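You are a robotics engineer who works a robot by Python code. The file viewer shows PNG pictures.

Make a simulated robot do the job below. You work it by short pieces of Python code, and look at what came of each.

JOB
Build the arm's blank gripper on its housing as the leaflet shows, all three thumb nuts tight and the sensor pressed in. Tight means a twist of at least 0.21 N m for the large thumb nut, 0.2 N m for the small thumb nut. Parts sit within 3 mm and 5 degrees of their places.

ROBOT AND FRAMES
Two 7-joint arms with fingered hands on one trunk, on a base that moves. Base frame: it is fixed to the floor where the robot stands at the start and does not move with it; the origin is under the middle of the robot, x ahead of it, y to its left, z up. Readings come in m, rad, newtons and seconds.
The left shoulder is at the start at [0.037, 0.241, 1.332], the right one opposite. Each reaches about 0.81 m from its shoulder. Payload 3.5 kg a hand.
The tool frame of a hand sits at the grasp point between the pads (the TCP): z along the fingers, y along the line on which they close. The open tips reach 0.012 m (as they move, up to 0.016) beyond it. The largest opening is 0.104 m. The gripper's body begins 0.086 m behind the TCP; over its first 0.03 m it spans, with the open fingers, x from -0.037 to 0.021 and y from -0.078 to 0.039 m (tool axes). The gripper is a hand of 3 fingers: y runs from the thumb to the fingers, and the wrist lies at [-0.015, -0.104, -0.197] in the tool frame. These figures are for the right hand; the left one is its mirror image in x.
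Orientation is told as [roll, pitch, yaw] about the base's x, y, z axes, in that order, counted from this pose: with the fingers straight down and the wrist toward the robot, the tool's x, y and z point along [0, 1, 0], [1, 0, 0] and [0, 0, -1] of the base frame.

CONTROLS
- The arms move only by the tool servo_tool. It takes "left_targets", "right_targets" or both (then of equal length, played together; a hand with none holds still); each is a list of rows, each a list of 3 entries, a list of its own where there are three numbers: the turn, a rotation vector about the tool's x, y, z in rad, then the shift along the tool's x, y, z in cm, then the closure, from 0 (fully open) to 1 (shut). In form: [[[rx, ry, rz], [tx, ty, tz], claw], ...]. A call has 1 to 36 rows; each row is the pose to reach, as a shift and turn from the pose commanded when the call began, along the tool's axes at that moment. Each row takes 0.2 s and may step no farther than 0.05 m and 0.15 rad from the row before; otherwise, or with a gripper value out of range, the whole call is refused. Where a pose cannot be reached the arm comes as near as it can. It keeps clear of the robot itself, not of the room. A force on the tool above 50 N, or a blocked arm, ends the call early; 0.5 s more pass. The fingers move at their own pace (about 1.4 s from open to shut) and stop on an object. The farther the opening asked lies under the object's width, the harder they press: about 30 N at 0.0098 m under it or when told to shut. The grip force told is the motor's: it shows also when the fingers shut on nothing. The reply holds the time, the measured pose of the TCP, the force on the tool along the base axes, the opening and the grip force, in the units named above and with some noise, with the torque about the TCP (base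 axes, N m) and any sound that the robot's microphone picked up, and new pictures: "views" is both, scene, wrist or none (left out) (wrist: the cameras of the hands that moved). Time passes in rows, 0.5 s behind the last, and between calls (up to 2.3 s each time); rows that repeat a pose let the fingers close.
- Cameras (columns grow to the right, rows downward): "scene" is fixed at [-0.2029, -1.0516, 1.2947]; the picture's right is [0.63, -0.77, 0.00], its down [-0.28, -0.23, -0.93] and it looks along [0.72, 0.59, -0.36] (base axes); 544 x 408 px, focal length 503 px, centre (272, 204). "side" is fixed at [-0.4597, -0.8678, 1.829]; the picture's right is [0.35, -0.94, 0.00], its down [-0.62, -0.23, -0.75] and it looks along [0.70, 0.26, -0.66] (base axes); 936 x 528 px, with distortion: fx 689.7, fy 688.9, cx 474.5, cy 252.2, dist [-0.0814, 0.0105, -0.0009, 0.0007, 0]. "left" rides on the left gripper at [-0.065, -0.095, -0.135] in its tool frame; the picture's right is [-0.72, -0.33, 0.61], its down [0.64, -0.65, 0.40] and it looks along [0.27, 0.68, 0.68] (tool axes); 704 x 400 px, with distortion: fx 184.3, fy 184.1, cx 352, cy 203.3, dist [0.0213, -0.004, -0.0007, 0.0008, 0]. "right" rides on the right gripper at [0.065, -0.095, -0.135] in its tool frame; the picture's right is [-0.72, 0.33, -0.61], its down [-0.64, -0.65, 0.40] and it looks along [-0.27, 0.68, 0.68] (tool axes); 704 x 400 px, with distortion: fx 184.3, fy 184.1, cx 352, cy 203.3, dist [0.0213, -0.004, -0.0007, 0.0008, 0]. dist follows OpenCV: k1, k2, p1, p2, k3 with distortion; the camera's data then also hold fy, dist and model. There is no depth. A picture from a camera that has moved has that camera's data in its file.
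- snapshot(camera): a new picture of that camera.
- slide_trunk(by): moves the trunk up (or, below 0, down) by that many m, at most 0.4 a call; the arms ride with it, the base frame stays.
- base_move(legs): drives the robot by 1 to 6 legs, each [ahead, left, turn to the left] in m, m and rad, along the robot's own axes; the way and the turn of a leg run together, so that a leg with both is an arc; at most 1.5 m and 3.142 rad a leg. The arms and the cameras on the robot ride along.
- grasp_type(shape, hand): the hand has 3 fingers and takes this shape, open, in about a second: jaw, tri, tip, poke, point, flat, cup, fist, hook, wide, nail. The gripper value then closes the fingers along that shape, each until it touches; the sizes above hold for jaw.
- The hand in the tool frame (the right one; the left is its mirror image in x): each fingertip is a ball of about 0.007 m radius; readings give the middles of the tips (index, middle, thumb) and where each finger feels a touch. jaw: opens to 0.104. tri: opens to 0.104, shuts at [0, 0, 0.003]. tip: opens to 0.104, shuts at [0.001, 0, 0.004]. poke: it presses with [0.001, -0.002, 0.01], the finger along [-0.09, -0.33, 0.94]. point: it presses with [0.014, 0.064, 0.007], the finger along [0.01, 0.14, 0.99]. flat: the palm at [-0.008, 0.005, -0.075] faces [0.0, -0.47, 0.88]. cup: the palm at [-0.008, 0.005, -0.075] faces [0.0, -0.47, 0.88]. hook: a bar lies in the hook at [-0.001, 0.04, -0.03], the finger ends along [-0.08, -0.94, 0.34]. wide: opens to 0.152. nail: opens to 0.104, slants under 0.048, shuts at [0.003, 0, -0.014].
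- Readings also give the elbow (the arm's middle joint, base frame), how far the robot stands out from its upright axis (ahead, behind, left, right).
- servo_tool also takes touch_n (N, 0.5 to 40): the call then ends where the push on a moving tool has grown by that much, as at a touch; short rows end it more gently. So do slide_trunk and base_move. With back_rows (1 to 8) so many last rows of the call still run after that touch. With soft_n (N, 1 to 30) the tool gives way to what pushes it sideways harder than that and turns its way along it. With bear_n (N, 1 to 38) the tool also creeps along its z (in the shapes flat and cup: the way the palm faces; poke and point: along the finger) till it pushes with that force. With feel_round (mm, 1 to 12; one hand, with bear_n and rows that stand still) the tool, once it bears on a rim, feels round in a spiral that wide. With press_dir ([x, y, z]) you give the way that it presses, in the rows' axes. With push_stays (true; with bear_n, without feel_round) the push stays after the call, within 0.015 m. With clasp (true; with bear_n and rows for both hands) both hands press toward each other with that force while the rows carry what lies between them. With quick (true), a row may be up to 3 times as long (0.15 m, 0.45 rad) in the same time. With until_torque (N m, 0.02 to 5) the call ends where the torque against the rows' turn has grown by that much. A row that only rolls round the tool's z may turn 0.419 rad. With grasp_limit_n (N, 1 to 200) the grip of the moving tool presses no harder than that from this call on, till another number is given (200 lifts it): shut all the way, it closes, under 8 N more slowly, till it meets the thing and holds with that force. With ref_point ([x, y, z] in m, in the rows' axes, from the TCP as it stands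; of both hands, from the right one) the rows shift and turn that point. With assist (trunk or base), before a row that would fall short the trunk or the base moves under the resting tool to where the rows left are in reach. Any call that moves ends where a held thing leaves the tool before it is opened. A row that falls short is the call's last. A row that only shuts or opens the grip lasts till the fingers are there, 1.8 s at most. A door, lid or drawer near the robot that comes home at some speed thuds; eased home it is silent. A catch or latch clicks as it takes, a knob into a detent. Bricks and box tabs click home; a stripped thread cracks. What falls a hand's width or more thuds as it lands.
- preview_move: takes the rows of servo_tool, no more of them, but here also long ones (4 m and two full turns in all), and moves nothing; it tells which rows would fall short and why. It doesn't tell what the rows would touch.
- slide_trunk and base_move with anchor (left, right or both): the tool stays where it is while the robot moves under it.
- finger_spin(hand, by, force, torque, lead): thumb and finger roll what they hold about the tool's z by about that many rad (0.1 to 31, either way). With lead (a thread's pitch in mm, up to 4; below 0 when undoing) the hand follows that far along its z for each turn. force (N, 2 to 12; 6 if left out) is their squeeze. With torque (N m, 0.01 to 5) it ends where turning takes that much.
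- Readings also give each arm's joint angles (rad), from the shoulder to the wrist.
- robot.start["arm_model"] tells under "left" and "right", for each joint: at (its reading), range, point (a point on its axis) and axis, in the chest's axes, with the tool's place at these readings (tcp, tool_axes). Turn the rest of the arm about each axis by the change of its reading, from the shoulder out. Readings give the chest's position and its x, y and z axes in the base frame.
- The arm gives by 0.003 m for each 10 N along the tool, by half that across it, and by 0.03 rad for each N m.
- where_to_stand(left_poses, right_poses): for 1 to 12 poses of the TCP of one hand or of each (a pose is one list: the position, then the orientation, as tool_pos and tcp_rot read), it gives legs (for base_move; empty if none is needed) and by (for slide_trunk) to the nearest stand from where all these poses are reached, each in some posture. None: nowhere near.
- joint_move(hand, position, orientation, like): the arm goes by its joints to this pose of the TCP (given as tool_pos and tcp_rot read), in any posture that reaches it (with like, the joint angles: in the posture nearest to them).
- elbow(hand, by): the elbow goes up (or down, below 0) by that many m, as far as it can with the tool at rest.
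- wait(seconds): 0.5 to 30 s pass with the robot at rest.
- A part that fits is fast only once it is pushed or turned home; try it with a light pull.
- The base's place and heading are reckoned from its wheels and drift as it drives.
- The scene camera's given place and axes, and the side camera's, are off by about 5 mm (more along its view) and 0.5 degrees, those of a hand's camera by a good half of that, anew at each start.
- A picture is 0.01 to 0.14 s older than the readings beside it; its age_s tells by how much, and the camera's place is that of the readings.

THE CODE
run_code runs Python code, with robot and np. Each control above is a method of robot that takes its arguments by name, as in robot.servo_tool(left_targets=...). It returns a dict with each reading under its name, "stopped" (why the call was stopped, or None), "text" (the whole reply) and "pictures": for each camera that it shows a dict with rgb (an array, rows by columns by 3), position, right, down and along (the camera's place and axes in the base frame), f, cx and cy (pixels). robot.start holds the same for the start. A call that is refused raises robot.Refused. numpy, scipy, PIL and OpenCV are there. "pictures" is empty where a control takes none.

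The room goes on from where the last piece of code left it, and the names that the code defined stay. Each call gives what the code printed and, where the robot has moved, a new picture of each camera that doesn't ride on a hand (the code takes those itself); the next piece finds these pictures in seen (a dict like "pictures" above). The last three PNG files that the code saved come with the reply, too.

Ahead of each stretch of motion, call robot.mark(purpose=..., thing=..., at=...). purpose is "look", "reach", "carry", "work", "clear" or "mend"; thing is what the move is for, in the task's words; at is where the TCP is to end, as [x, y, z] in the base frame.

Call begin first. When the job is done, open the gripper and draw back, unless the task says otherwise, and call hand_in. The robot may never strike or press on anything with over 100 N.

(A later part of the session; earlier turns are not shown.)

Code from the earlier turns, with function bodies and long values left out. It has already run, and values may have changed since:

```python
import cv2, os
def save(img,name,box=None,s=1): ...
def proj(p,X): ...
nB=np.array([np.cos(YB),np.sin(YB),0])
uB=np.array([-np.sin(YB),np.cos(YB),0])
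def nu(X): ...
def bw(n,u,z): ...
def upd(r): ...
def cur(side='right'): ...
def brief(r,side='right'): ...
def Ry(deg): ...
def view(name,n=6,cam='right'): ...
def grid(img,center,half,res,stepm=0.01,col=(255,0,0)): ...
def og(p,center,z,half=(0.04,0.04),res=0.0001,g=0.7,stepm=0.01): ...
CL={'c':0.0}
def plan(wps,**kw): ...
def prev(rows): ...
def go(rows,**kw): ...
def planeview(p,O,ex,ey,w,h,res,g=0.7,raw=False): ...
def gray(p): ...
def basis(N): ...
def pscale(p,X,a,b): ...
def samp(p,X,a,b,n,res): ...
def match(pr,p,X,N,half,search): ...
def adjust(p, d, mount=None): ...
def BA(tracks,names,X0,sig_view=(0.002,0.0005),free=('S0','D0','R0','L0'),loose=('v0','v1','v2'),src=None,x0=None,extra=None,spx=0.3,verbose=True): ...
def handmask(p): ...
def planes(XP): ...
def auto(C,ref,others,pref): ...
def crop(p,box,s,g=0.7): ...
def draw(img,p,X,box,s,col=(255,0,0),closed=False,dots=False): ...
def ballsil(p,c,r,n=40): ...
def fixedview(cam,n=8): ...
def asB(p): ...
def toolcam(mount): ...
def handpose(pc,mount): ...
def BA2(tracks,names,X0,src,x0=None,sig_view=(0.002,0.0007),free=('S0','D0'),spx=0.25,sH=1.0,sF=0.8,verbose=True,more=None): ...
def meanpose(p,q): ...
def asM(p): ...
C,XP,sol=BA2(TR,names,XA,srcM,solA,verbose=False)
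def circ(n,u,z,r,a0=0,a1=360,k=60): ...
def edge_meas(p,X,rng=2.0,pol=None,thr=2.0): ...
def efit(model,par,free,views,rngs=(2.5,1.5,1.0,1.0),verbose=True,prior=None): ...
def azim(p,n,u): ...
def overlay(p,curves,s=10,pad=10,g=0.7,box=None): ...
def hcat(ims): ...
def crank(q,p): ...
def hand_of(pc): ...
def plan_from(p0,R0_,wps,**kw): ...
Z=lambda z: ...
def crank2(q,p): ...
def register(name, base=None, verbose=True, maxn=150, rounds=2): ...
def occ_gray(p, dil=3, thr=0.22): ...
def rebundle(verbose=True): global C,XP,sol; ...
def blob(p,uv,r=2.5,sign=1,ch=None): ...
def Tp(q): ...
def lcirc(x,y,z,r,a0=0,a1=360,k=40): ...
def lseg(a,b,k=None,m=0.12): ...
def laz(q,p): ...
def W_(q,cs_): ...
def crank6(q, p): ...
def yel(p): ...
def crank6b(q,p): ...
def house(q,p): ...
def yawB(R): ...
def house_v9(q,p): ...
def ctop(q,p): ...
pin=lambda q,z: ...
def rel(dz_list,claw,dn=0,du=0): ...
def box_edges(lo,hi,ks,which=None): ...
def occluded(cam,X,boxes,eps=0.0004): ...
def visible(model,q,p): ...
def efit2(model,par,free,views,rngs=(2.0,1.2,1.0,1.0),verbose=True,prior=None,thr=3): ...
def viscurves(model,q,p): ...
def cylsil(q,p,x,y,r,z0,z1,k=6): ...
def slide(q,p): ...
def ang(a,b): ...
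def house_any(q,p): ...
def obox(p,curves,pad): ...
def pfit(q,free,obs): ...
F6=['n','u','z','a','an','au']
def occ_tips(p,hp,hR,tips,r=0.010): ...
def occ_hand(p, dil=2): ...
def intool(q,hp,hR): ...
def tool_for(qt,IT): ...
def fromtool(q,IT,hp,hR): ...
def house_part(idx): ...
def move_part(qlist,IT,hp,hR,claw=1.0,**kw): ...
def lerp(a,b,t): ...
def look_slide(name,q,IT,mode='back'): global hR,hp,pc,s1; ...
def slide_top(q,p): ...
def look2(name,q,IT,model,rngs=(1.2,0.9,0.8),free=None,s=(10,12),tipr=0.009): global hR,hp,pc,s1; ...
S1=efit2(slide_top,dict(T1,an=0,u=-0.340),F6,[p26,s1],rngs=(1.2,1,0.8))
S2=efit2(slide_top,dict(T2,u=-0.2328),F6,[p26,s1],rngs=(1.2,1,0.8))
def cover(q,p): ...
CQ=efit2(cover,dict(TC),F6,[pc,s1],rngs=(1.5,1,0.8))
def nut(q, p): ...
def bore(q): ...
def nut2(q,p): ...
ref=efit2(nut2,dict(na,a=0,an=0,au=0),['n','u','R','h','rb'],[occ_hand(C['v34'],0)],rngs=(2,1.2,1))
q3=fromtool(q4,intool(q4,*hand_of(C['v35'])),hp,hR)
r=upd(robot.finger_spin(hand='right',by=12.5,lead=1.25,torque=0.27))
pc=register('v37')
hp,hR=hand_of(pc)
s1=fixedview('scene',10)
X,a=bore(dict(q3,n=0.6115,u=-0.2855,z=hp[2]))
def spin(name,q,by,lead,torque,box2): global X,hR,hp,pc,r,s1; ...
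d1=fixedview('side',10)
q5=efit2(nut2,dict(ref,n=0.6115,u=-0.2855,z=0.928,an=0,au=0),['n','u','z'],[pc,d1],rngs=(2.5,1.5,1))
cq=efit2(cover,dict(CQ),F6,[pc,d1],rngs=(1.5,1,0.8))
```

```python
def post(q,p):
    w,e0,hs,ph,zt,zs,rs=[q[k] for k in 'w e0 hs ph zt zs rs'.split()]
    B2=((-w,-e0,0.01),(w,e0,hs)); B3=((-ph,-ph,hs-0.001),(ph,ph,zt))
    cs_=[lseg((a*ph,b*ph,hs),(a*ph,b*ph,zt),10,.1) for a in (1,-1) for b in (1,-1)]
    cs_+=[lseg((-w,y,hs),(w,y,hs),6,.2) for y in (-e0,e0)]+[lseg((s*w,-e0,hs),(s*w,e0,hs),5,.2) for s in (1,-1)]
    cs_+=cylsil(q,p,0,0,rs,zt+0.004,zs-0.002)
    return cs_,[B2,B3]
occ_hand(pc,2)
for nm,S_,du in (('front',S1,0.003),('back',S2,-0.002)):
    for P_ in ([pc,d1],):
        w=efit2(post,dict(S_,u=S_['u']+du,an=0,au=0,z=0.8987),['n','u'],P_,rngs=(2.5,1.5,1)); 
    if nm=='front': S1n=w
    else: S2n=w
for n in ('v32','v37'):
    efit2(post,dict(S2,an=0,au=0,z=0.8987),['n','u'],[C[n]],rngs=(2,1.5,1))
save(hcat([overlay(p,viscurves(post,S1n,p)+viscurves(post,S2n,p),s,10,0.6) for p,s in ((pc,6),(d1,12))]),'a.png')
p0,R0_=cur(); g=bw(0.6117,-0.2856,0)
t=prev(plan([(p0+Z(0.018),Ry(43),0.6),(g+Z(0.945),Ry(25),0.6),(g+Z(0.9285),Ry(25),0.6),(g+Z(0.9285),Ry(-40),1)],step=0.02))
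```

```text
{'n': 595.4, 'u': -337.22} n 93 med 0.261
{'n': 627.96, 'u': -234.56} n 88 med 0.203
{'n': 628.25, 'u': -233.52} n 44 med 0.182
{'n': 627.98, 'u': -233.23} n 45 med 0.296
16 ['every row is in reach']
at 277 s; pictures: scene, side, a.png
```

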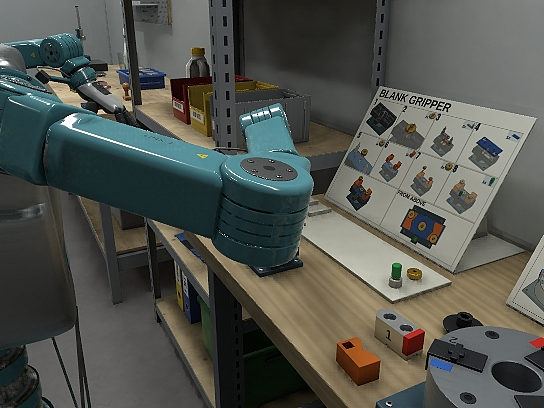

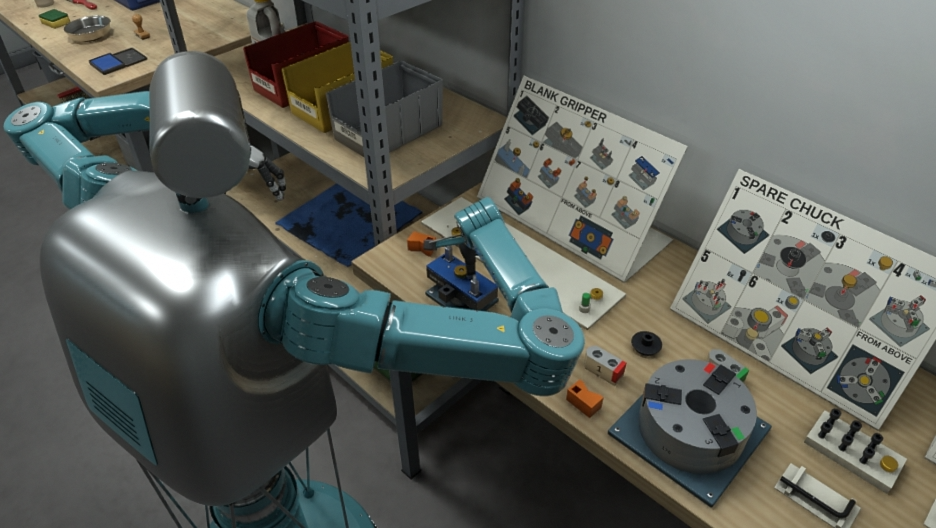

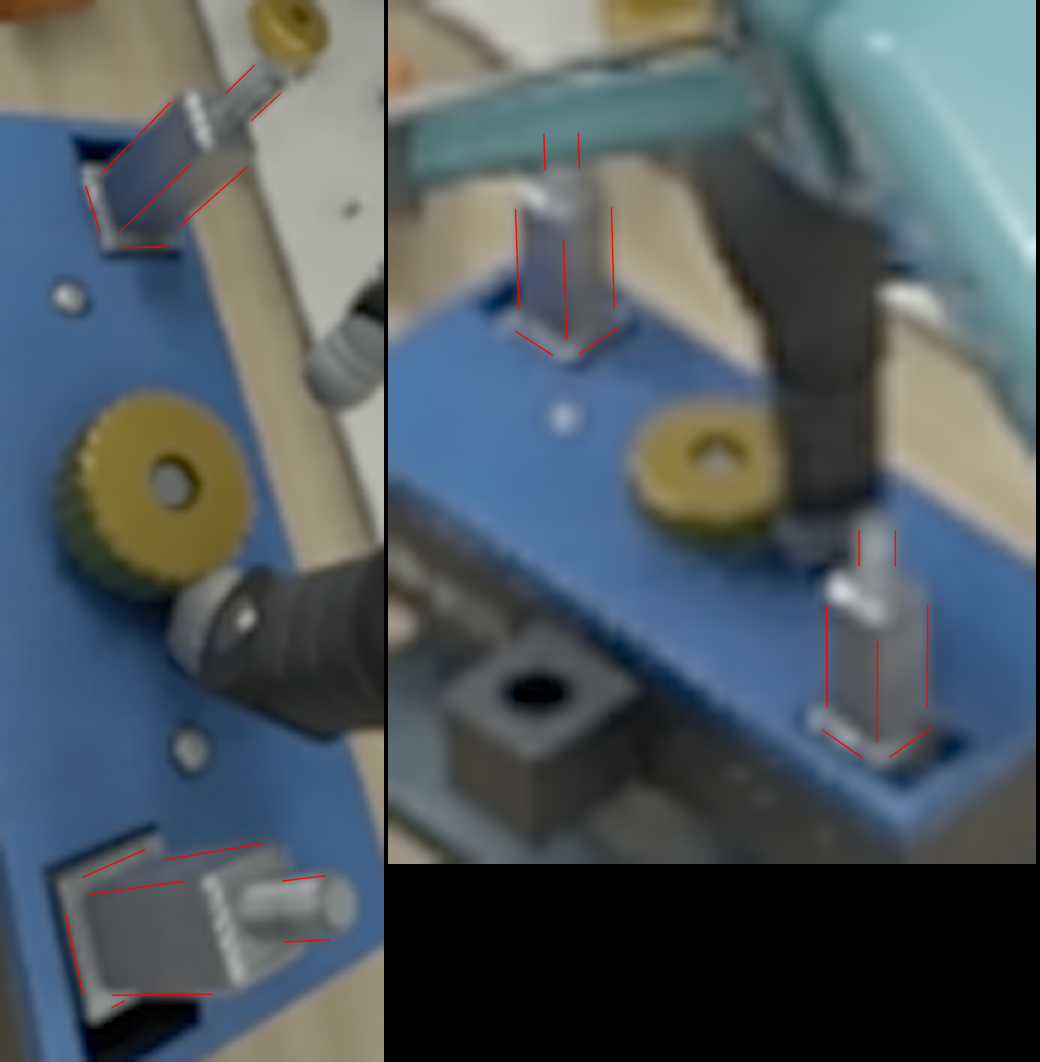

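```python
CL['c']=0.64
hp,hR=hand_of(C['v38']); g=bw(0.6117,-0.2856,0)-Ry(25)@np.array([0.0002,-0.0012,0])
robot.mark(purpose='mend',thing='large thumb nut',at=(g+Z(0.9282)).tolist())
rows=plan_from(hp,hR,[(hp+Z(0.019)+0.001*nB-0.002*uB,Ry(40),0.6),(g+Z(0.946),Ry(25),0.6),(g+Z(0.9282),Ry(25),0.6)],step=0.012,blend=0.004)
r=go(rows,touch_n=6); print(r['right_fingertips'])
v=view('v39',10); pc=register('v39'); hp,hR=hand_of(pc); print(nu(hp),yawB(hR)); occ_hand(pc,0)
q6=efit2(nut2,dict(q5),['n','u'],[pc],rngs=(2,1.2,1)); print(intool(q6,hp,hR)[0])
save(overlay(pc,viscurves(nut2,q6,pc),12,25,0.6),'a.png')
```

```text
t=279.5 stop=None nu=[ 0.6122 -0.2846  0.9273] rpy=[-0.06 -0.17] yawB=24.92 F=[0.1, -0.8, 0.5] M=[-0.02, 0.02, 0.03] gap=0.0413 gf=0.1 q=[1.304, 0.972, -1.253, 2.25, 0.827, -1.314, 0.993]
    right joints allow a turn about the tool's z of: [1.92, -3.84]
[[0.0001, 0.028, 0.005], [-0.0094, -0.0042, -0.0476], [-0.0003, -0.0283, 0.003]]
v39 254 med 0.07 [-0.03 -0.06 -0.04] [-0.37  0.05 -0.06]
[ 0.6121 -0.2849  0.9269] 24.807611119210712
{'n': 612.46, 'u': -285.83} n 53 med 0.27
[-0.001  -0.0001 -0.0009]
at 280 s; pictures: scene, side, a.png
```

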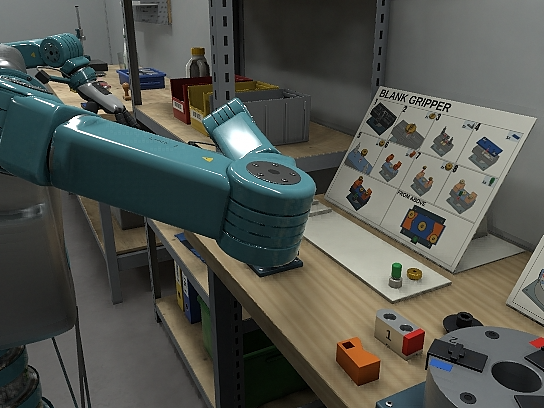

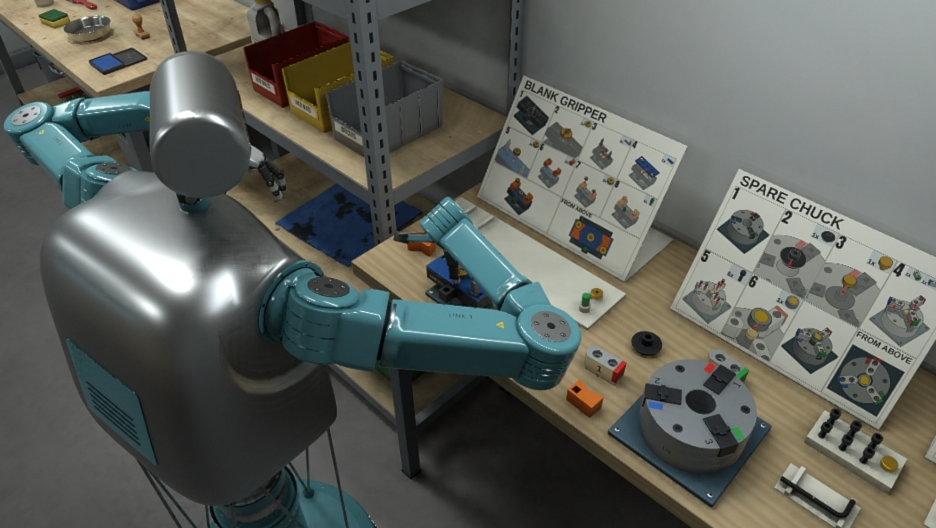

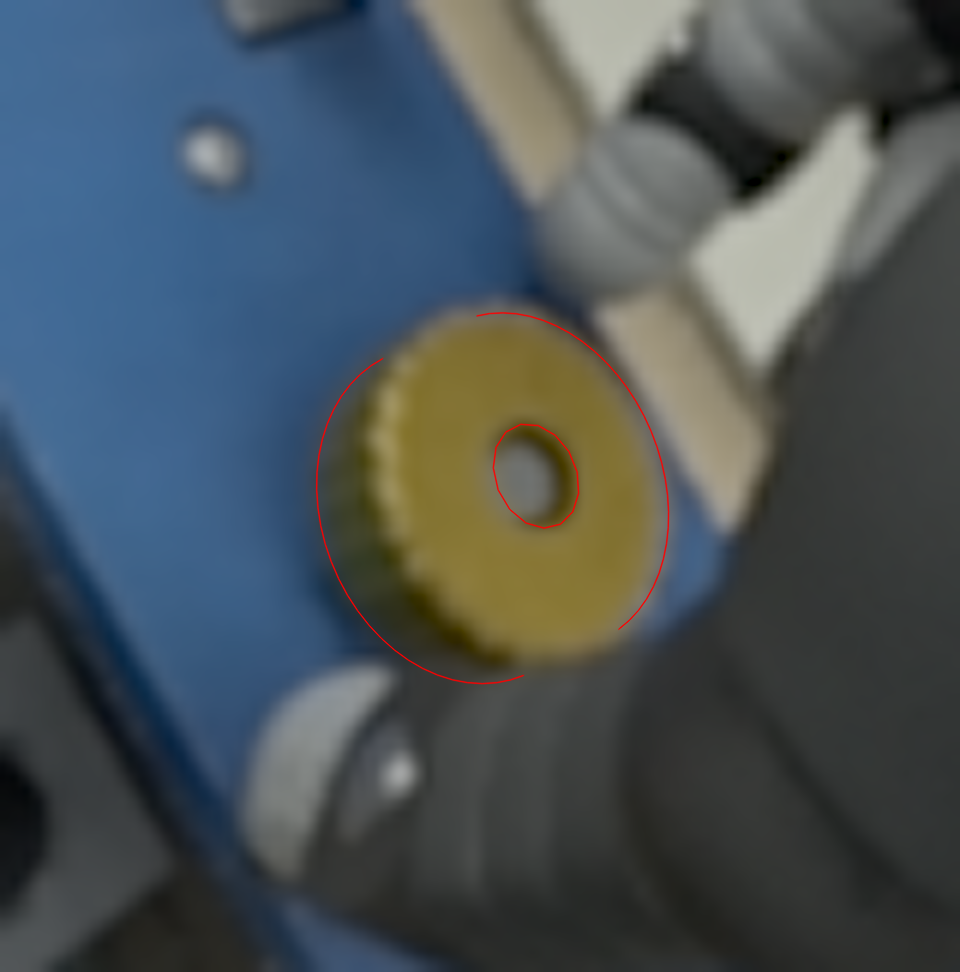

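```python
print(nu(hp), yawB(hR), CL)
```

```text
[ 0.6121 -0.2849  0.9269] 24.807611119210712 {'c': 0.6}
at 280 s; pictures: none, as the robot has not moved
```

```python
print(q5,q6,S1n,S2n,CQ)
sd=fixedview('side',6); s1=fixedview('scene',6)
save(hcat([crop(pc,(250,130,460,340),4,0.6),crop(sd,tuple(int(x) for x in np.r_[proj(sd,hp)[0]-60,proj(sd,hp)[0]+60]),7,0.6)]),'a.png')
```

```text
{'n': 0.6118680212261406, 'u': -0.28561298624559456, 'z': 0.9278180055477451, 'R': 0.013942531658801473, 'h': 0.010012256613627039, 'rb': 0.004193392289450335, 'a': 0, 'an': 0, 'au': 0} {'n': 0.6124558843100188, 'u': -0.2858303321160495, 'z': 0.9278180055477451, 'R': 0.013942531658801473, 'h': 0.010012256613627039, 'rb': 0.004193392289450335, 'a': 0, 'an': 0, 'au': 0} {'w': 0.007739562935782995, 'hb': 0.009207023720286566, 'e0': 0.007371574567177933, 'e1': 0.06796474961501074, 'ys': 0.05445345695295884, 'sx': 0.005398152343659764, 'sy': 0.003756647973558574, 'hs': 0.016412732755282163, 'ph': 0.005576678349655378, 'zt': 0.044, 'zs': 0.061, 'rs': 0.002807782536509068, 'z': 0.8987, 'n': 0.5953994838176875, 'u': -0.3372159916348958, 'a': -0.871898435396347, 'an': 0, 'au': 0} {'w': 0.007739562935782995, 'hb': 0.009207023720286566, 'e0': 0.007371574567177933, 'e1': 0.06796474961501074, 'ys': 0.05445345695295884, 'sx': 0.005398152343659764, 'sy': 0.003756647973558574, 'hs': 0.016412732755282163, 'ph': 0.005576678349655378, 'zt': 0.044, 'zs': 0.061, 'rs': 0.002807782536509068, 'z': 0.8987, 'n': 0.6279561245640404, 'u': -0.23455800116446734, 'a': 180.5240463246647, 'an': 0, 'au': 0} {'n': 0.6116158110215104, 'u': -0.28583903174042347, 'z': 0.9144187590917956, 'a': -1.1703219227440154, 'W': 0.028817364530267297, 'L': 0.06975931984798014, 'th': 0.005250558919678964, 'wx': 0.016142912404680656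, 'wy': 0.05395634953583352, 'wa': 0.008409228909939073, 'wb': 0.012202303352153289, 'dy': 0.034902623729946985, 'dr': 0.0031790244916385154, 'cr': 0.004396033602228592, 'an': 0.18032190878179524, 'au': 0.44797747594313025}
at 280 s; pictures: a.png
```

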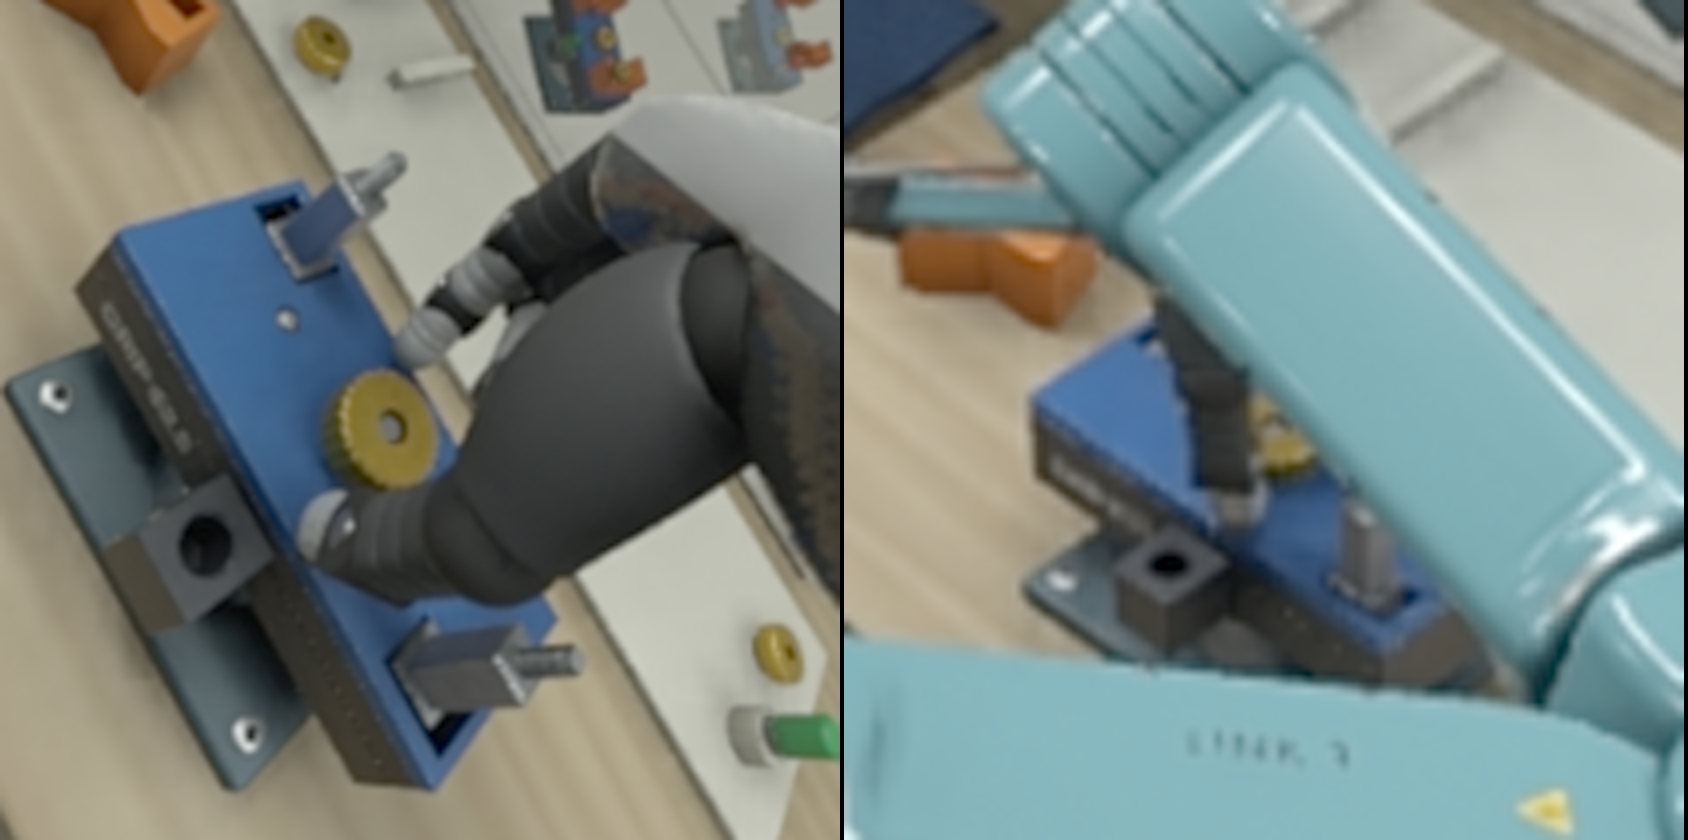

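```python
robot.mark(purpose='work',thing='large thumb nut',at=list(map(float,hp)))
rows=[[[0,0,0],[-0.08,0.05,0],0.66],[[0,0,0],[-0.10,0.06,0],0.72],[[0,0,0],[-0.10,0.06,0],1.0]]
r=go(rows,grasp_limit_n=28); print(r['right_fingertips'])
v=view('v40',8); pc=register('v40'); hp,hR=hand_of(pc); print(nu(hp),yawB(hR), hR.T@(Tp(q5)[0]-hp))
save(crop(pc,(300,190,400,290),8,0.6),'a.png')
```

```text
t=281.4 stop=None nu=[ 0.6108 -0.2846  0.9275] rpy=[-0.17 -0.17] yawB=24.98 F=[-3.2, 2.7, 0.4] M=[-0.03, 0.02, 0.1] gap=0.0223 gf=28.2 q=[1.304, 0.974, -1.253, 2.25, 0.829, -1.312, 0.991]
    right_touch: [[0.0016, 0.0121, 0.0028], -, [-0.0007, -0.0129, 0.0016]]
    right joints allow a turn about the tool's z of: [1.92, -3.84]
[[0.0022, 0.0152, 0.0029], [-0.0087, -0.0041, -0.0569], [-0.0019, -0.0193, 0.0027]]
v40 252 med 0.07 [ 0.04 -0.02  0.01] [ 0.53 -0.25 -0.36]
[ 0.6114 -0.2844  0.9271] 24.924326709414878 [-0.0013 -0.0001 -0.0007]
at 281 s; pictures: scene, side, a.png
```

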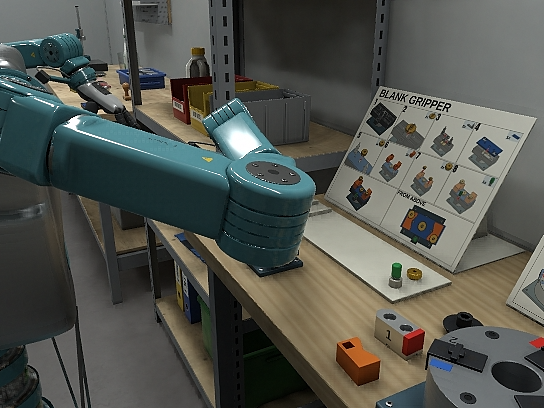

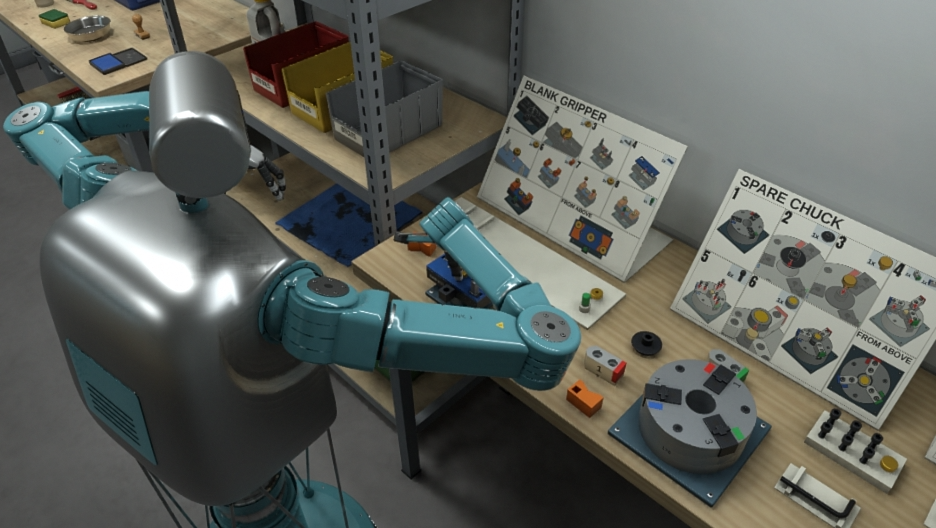

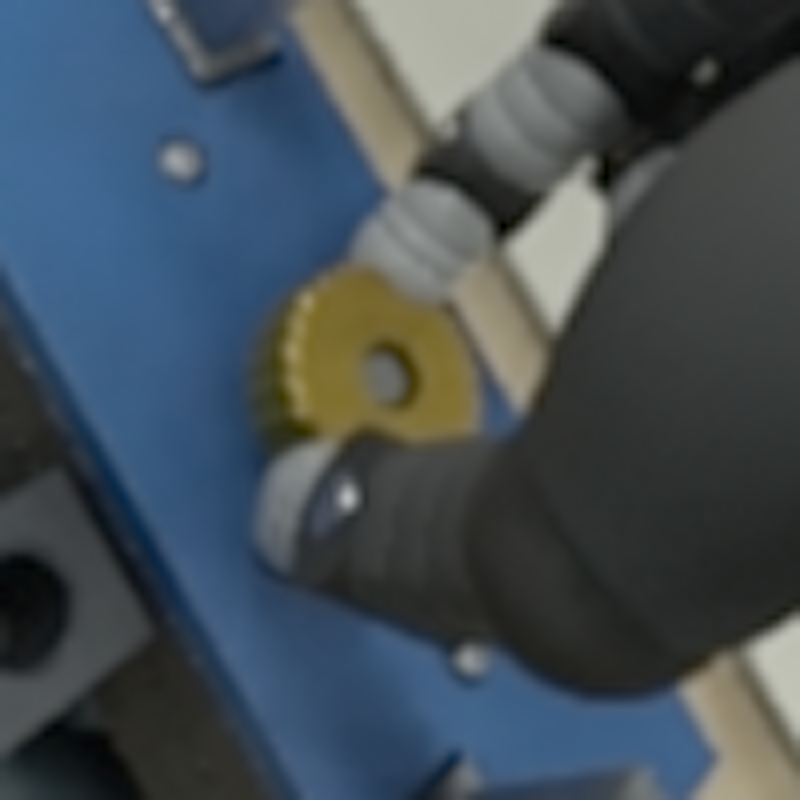

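```python
rows=[[[0,0,0.03*(i+1)],[0,0,0],1.0] for i in range(26)]
pre=pc
r=go(rows,until_torque=0.22,ref_point=[-0.001,-0.0003,0]); print(r['right_fingertips'])
v=view('v41',8); pc=register('v41'); hp,hR=hand_of(pc); print(nu(hp),yawB(hR), hR.T@(Tp(q5)[0]-hp))
save(hcat([og(pre,(q5['n'],q5['u']),q5['z'],(0.025,0.025),0.00007,0.6),og(pc,(q5['n'],q5['u']),q5['z'],(0.025,0.025),0.00007,0.6)]),'a.png')
```

```text
t=286.5 stop=stopped in row 12 (right hand): the torque grew by the amount asked; the commanded pose is now the measured one nu=[ 0.6114 -0.2847  0.9276] rpy=[0.11 0.11] yawB=6.76 F=[-1.6, 1.3, 0.3] M=[0.01, 0.0, 0.28] gap=0.0216 gf=28.1 q=[1.309, 0.869, -1.267, 2.264, 0.721, -1.578, 1.328]
    right_touch: [[-0.0001, 0.0114, 0.003], -, [-0.0004, -0.0153, 0.0034]]
    right joints allow a turn about the tool's z of: [1.571, -4.014]
    stopped in row 12 (right hand): the torque grew by the amount asked; the commanded pose is now the measured one
[[-0.0006, 0.0161, 0.0033], [-0.0088, -0.0026, -0.0579], [-0.0001, -0.0188, 0.0027]]
v41 269 med 0.08 [-0.07 -0.07 -0.02] [-0.2   0.09  0.02]
[ 0.6117 -0.2842  0.9271] 6.753021295431513 [-0.0014 -0.     -0.0007]
at 286 s; pictures: scene, side, a.png
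```

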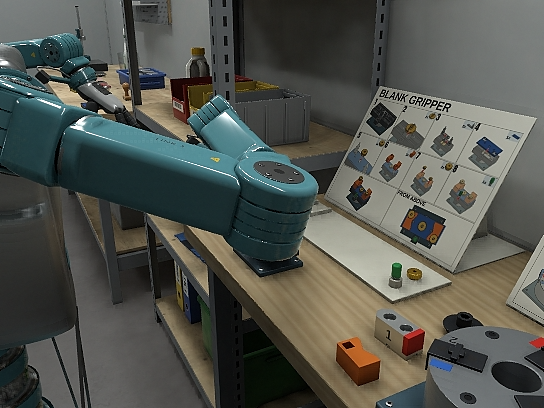

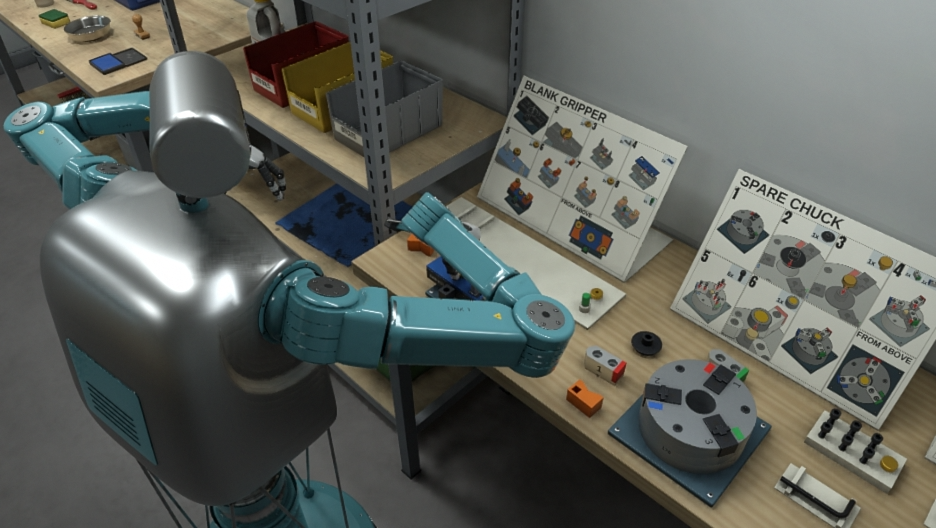

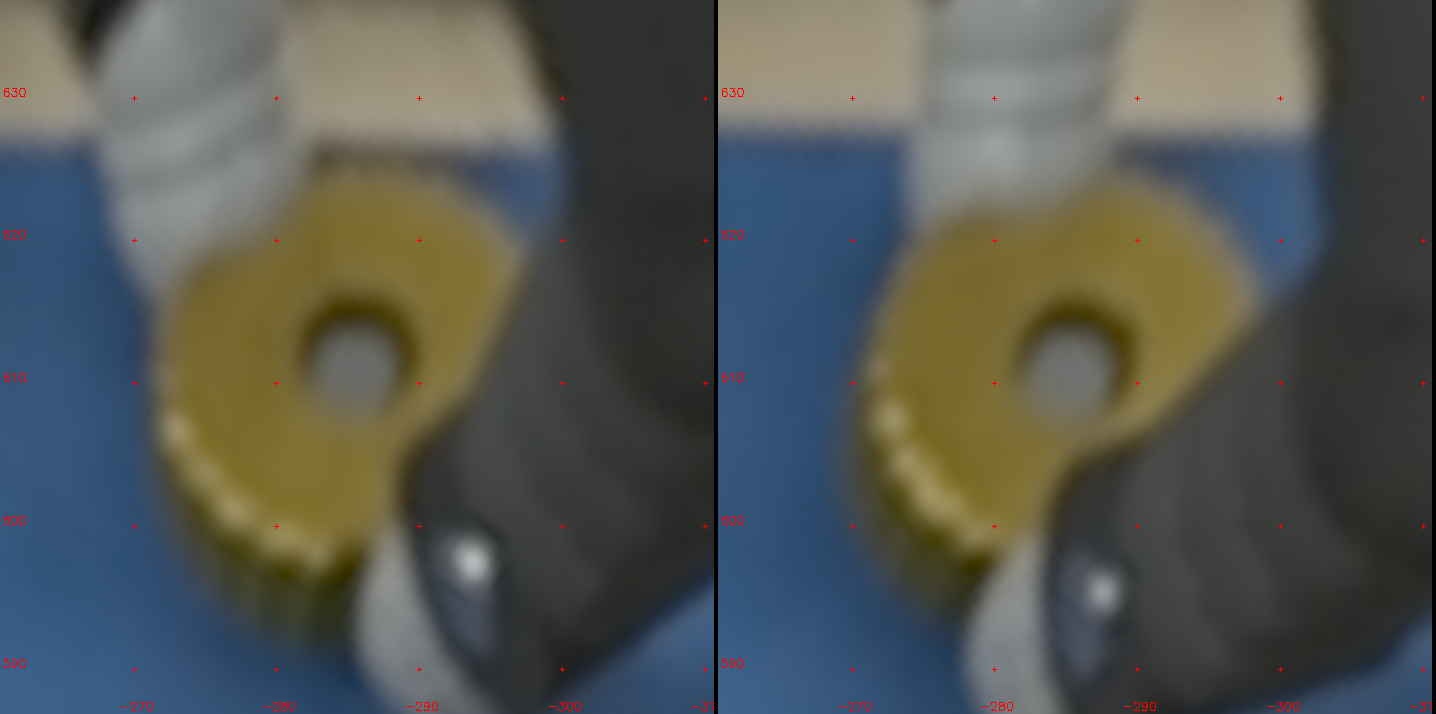

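```python
print(list(C.keys()))
J1c=bw(0.672,-0.12,0.87); ims=[]
for k in C:
    p=C[k]; d=(J1c-p['position'])@p['along']
    if d<0.03: continue
    uv=proj(p,J1c)[0]; h,w=p['rgb'].shape[:2]
    if 15<uv[0]<w-15 and 15<uv[1]<h-15: print(k,uv.round(),round(np.linalg.norm(J1c-p['position']),3),nu(p['position']), round(p['f']/d/1000,2))
```

```text
['v0', 'v1', 'v2', 'v3', 'v4b', 'S0', 'D0', 'v4', 'v5', 'v6', 'v7', 'v8', 'v9', 'v10', 'v11', 'v12', 'v13', 'v14', 'v15', 'v16', 'v17', 'v18', 'v19', 'v20', 'v21', 'v22', 'v23', 'v24', 'v25', 'v26', 'v27', 'v28', 'v29', 'v30', 'v31', 'v32', 'v33', 'v34', 'v35', 'v36', 'v37', 'v38', 'v39', 'v40', 'v41']
v0 [129.  76.] 0.654 [ 0.4572 -0.5542  1.3094] 0.48
v1 [235. 195.] 0.511 [ 0.5156 -0.2947  1.3237] 0.43
v2 [253. 152.] 0.368 [ 0.5165 -0.2942  1.1545] 0.58
v3 [253. 152.] 0.368 [ 0.5162 -0.2938  1.1544] 0.58
v4b [ 69. 266.] 0.195 [ 0.6792 -0.1827  1.054 ] 1.74
S0 [257. 213.] 1.109 [ 0.2296 -1.0429  1.2958] 0.45
D0 [426. 240.] 1.493 [-0.0785 -0.9823  1.8311] 0.46
v4 [ 69. 266.] 0.195 [ 0.6788 -0.1829  1.0543] 1.73
v5 [ 32. 246.] 0.155 [ 0.6782 -0.1834  1.0117] 2.35
v9 [ 58. 264.] 0.237 [ 0.6075 -0.1709  1.0924] 1.46
v10 [ 16. 248.] 0.193 [ 0.6091 -0.1709  1.0451] 1.97
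v12 [ 45. 260.] 0.225 [ 0.6082 -0.172   1.0789] 1.59
v13 [264. 197.] 0.277 [ 0.7016 -0.3044  1.0745] 2.88
v16 [244. 170.] 0.253 [ 0.528  -0.1519  1.076 ] 0.85
v17 [259. 160.] 0.251 [ 0.5279 -0.1558  1.0728] 0.84
v18 [266. 155.] 0.247 [ 0.5243 -0.1634  1.0626] 0.85
v19 [254. 170.] 0.279 [ 0.5239 -0.1634  1.1028] 0.76
v22 [187. 109.] 0.322 [ 0.4968 -0.2832  1.0848] 0.82
v23 [190. 109.] 0.315 [ 0.4967 -0.2833  1.074 ] 0.83
v24 [189. 110.] 0.316 [ 0.4963 -0.2841  1.0753] 0.83
v25 [185.  98.] 0.311 [ 0.4965 -0.28    1.0703] 0.86
v26 [187. 128.] 0.341 [ 0.4967 -0.2792  1.1156] 0.75
v29 [217. 143.] 0.303 [ 0.5166 -0.2301  1.1054] 0.78
v30 [221. 126.] 0.278 [ 0.5158 -0.2335  1.0706] 0.85
v31 [224. 112.] 0.264 [ 0.5156 -0.2329  1.0502] 0.91
v32 [218. 148.] 0.31 [ 0.515  -0.2333  1.1128] 0.75
v33 [270. 301.] 0.176 [ 0.6253 -0.1012  1.0384] 1.27
v34 [285. 303.] 0.145 [ 0.627  -0.0984  1.0062] 1.51
v35 [275. 134.] 0.305 [ 0.4997 -0.261   1.0788] 0.69
v36 [277. 129.] 0.297 [ 0.5001 -0.2612  1.0672] 0.71
v37 [278. 128.] 0.296 [ 0.4999 -0.2614  1.0653] 0.72
v38 [308. 139.] 0.309 [ 0.52   -0.3127  1.058 ] 0.65
v39 [290. 128.] 0.298 [ 0.4976 -0.2686  1.0604] 0.7
v40 [290. 129.] 0.298 [ 0.497  -0.2684  1.0606] 0.7
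v41 [248. 122.] 0.276 [ 0.5087 -0.2336  1.0614] 0.82
at 286 s; pictures: none, as the robot has not moved
```

```python
def around(k,X,half,size=500,g=0.65):
    p=C[k] if isinstance(k,str) else k
    a,b=basis(X-p['position']); pts=np.array([X+half*(np.cos(t)*a+np.sin(t)*b) for t in np.linspace(0,6.28,12)]); uv=proj(p,pts); h,w=p['rgb'].shape[:2]
    box=(max(0,int(uv[:,0].min())),max(0,int(uv[:,1].min())),min(w,int(uv[:,0].max())),min(h,int(uv[:,1].max())))
    s=max(1,int(size/max(box[2]-box[0],box[3]-box[1]))); im=crop(p,box,s,g)
    cv2.putText(im,f"{k if isinstance(k,str) else ''} {box[:2]} x{s}",(5,20),0,0.6,(255,255,255),2); return im
def vcat(ims):
    w=max(i.shape[1] for i in ims); return np.concatenate([np.pad(i,((0,4),(0,w-i.shape[1]),(0,0))) for i in ims],0)
def around(k,X,half,size=500,g=0.65):
    p=C[k] if isinstance(k,str) else k
    d=X-p['position']; a,b=basis(d/np.linalg.norm(d)); pts=np.array([X+half*(np.cos(t)*a+np.sin(t)*b) for t in np.linspace(0,6.28,12)]); uv=proj(p,pts); h,w=p['rgb'].shape[:2]
    box=(max(0,int(uv[:,0].min())),max(0,int(uv[:,1].min())),min(w,int(uv[:,0].max())),min(h,int(uv[:,1].max())))
    s=max(1,int(size/max(box[2]-box[0],box[3]-box[1]))); im=crop(p,box,s,g)
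    cv2.putText(im,f"{k if isinstance(k,str) else ''} {box[:2]} x{s}",(5,20),0,0.6,(255,255,255),2); return im
J1c=bw(0.672,-0.12,0.865)
save(vcat([hcat([around(k,J1c,0.04,560) for k in ['v4b','v9','v13']]),hcat([around(k,J1c,0.04,560) for k in ['v16','v33','v34']])]),'a.png')
```

```text
at 286 s; pictures: a.png
```

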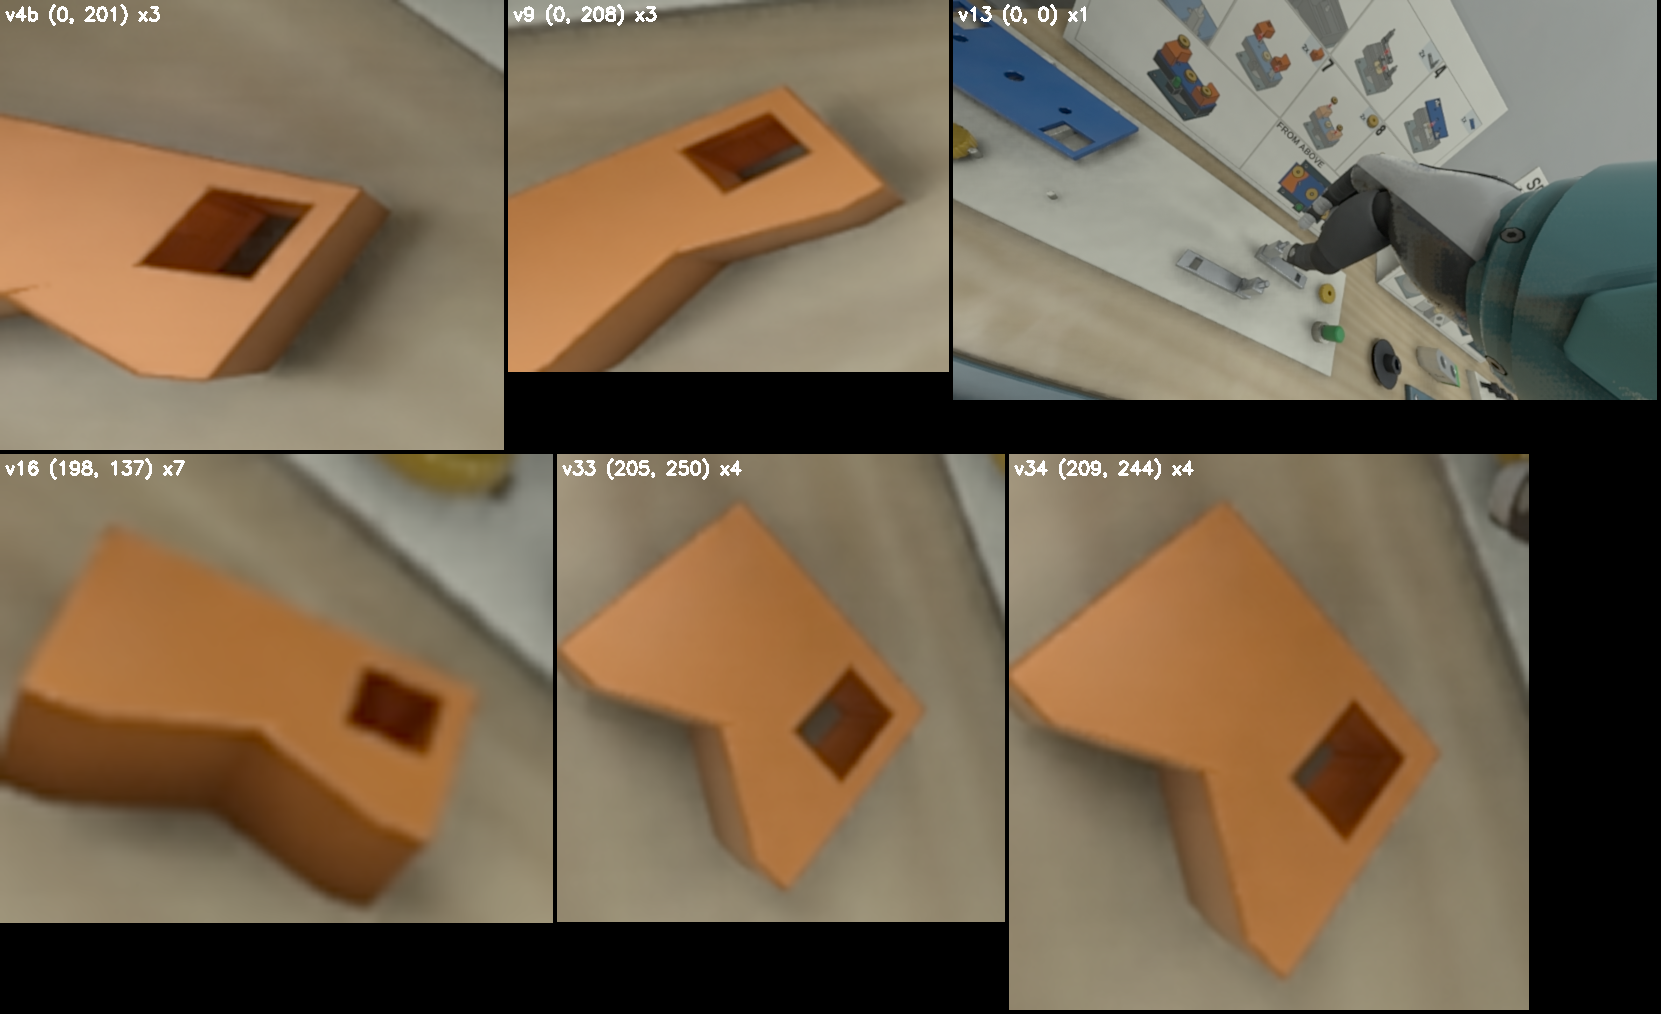

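```python
save(hcat([og(C[k],(0.67,-0.12),0.879,(0.04,0.04),0.00015,0.65) for k in ['v16','v33','v34']]),'a.png')
```

```text
at 286 s; pictures: a.png
```

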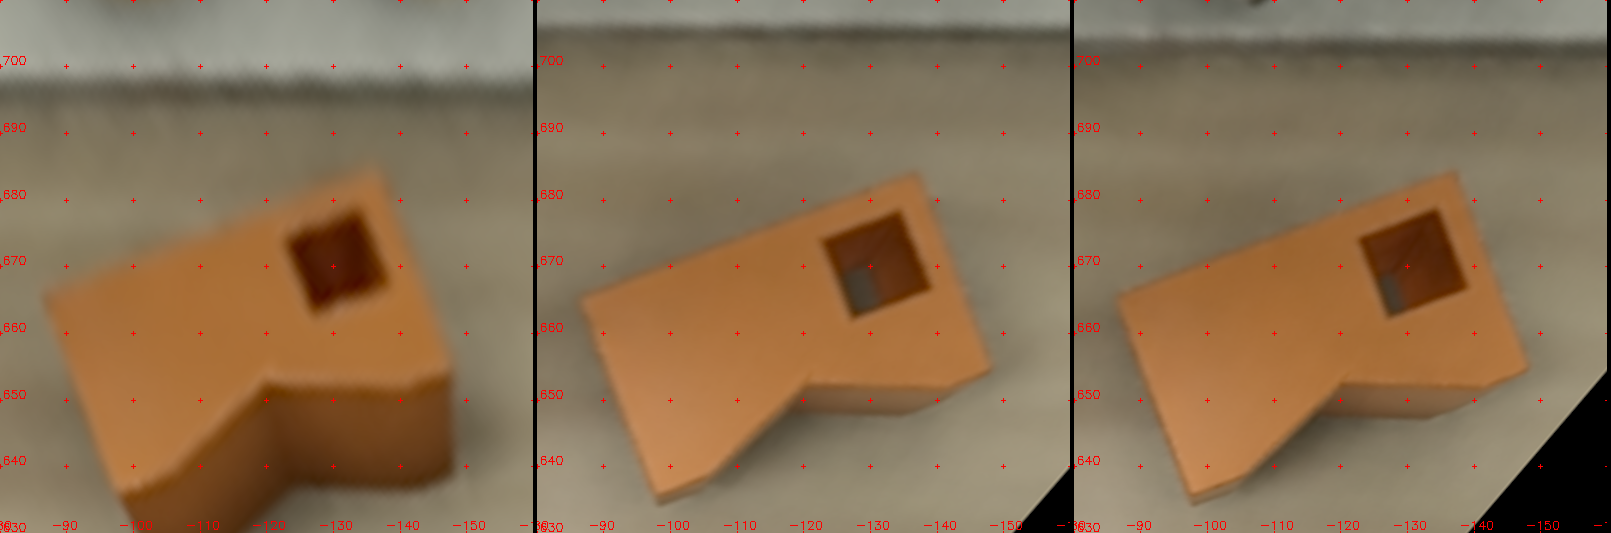

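```python
def jaw(q,p):  # origin: middle of the hole on the top face; +x away from the V; body toward +y
    xb,xf,xv,y0,y1,mv,hh,H=[q[k] for k in 'xb xf xv y0 y1 mv hh H'.split()]; yc=(y0+y1)/2
    P=[(xb,y0),(xb,y1),(xf,y1),(xf,yc+mv),(xv,yc),(xf,yc-mv),(xf,y0)]; cs=[]
    for i in range(7):
        a,b=P[i],P[(i+1)%7]; k=[20,12,3,8,8,3,12][i]; m=[.06,.1,.3,.15,.15,.3,.1][i]
        cs+=[lseg(a+(0,),b+(0,),k,m),lseg(a+(-H,),b+(-H,),k,m)]
    for i in (0,1,2,6): cs.append(lseg(P[i]+(0,),P[i]+(-H,),8,.15))
    Q=[(hh,hh),(-hh,hh),(-hh,-hh),(hh,-hh)]
    for i in range(4): cs.append(lseg(Q[i]+(0,),Q[(i+1)%4]+(0,),6,.22))
    B=[((xv,y0,-H),(xb,y1,0))]
    for t in (0.25,0.5,0.75,1.0):
        x=xv+(xf-xv)*t; B+=[((x,y0,-H),(xv+0.001,yc-mv*t,0)),((x,yc+mv*t,-H),(xv+0.001,y1,0))]
    return cs,B
def jaw_top(q,p):
    c,b=jaw(q,p); return [x for x in c if x[:,2].max()>-q['H']+1e-4],b
J1=dict(n=0.6703,u=-0.1308,z=0.879,a=20.6,an=0,au=0,xb=0.0106,xf=-0.0208,xv=-0.013,y0=-0.0106,y1=0.0433,mv=0.0194,hh=0.0063,H=0.029)
vs=[C[k] for k in ['v16','v33','v34','v9','v4b','v30','v19','v41']]
J1=efit2(jaw,J1,'n u z a xb xf xv y0 y1 mv hh H'.split(),vs,rngs=(2,1.5,1,1))
save(vcat([hcat([overlay(C[k],viscurves(jaw,J1,C[k]),s,8,0.65) for k,s in [('v16',7),('v33',5),('v34',4)]]),hcat([overlay(C[k],viscurves(jaw,J1,C[k]),s,8,0.65) for k,s in [('v9',3),('v41',7),('v4b',3)]])]),'a.png')
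J2c=bw(0.572,-0.615,0.865)
for k in C:
    p=C[k]; d=(J2c-p['position'])@p['along']
    if d<0.35*np.linalg.norm(J2c-p['position']): continue
    uv=proj(p,J2c)[0]; h,w=p['rgb'].shape[:2]
    if 15<uv[0]<w-15 and 15<uv[1]<h-15: print(k,uv.round(),round(np.linalg.norm(J2c-p['position']),3),nu(p['position']), round(p['f']/d/1000,2))
```

```text
{'n': 669.96, 'u': -130.63, 'z': 880.13, 'a': 20.55, 'xb': 10.63, 'xf': -20.84, 'xv': -12.86, 'y0': -10.56, 'y1': 42.82, 'mv': 19.12, 'hh': 6.39, 'H': 29.44} n 1013 med 0.187
v0 [268. 279.] 0.463 [ 0.4572 -0.5542  1.3094] 0.47
S0 [354. 359.] 0.697 [ 0.2296 -1.0429  1.2958] 0.76
D0 [581. 397.] 1.221 [-0.0785 -0.9823  1.8311] 0.58
v9 [423. 222.] 0.5 [ 0.6075 -0.1709  1.0924] 0.4
v10 [440. 213.] 0.481 [ 0.6091 -0.1709  1.0451] 0.43
v11 [441. 213.] 0.48 [ 0.609  -0.1713  1.0432] 0.43
v12 [427. 218.] 0.493 [ 0.6082 -0.172   1.0789] 0.4
v22 [453. 363.] 0.405 [ 0.4968 -0.2832  1.0848] 0.65
v23 [469. 366.] 0.399 [ 0.4967 -0.2833  1.074 ] 0.67
v24 [467. 365.] 0.399 [ 0.4963 -0.2841  1.0753] 0.67
v25 [459. 363.] 0.4 [ 0.4965 -0.28    1.0703] 0.66
v26 [433. 360.] 0.426 [ 0.4967 -0.2792  1.1156] 0.6
at 286 s; pictures: a.png
```

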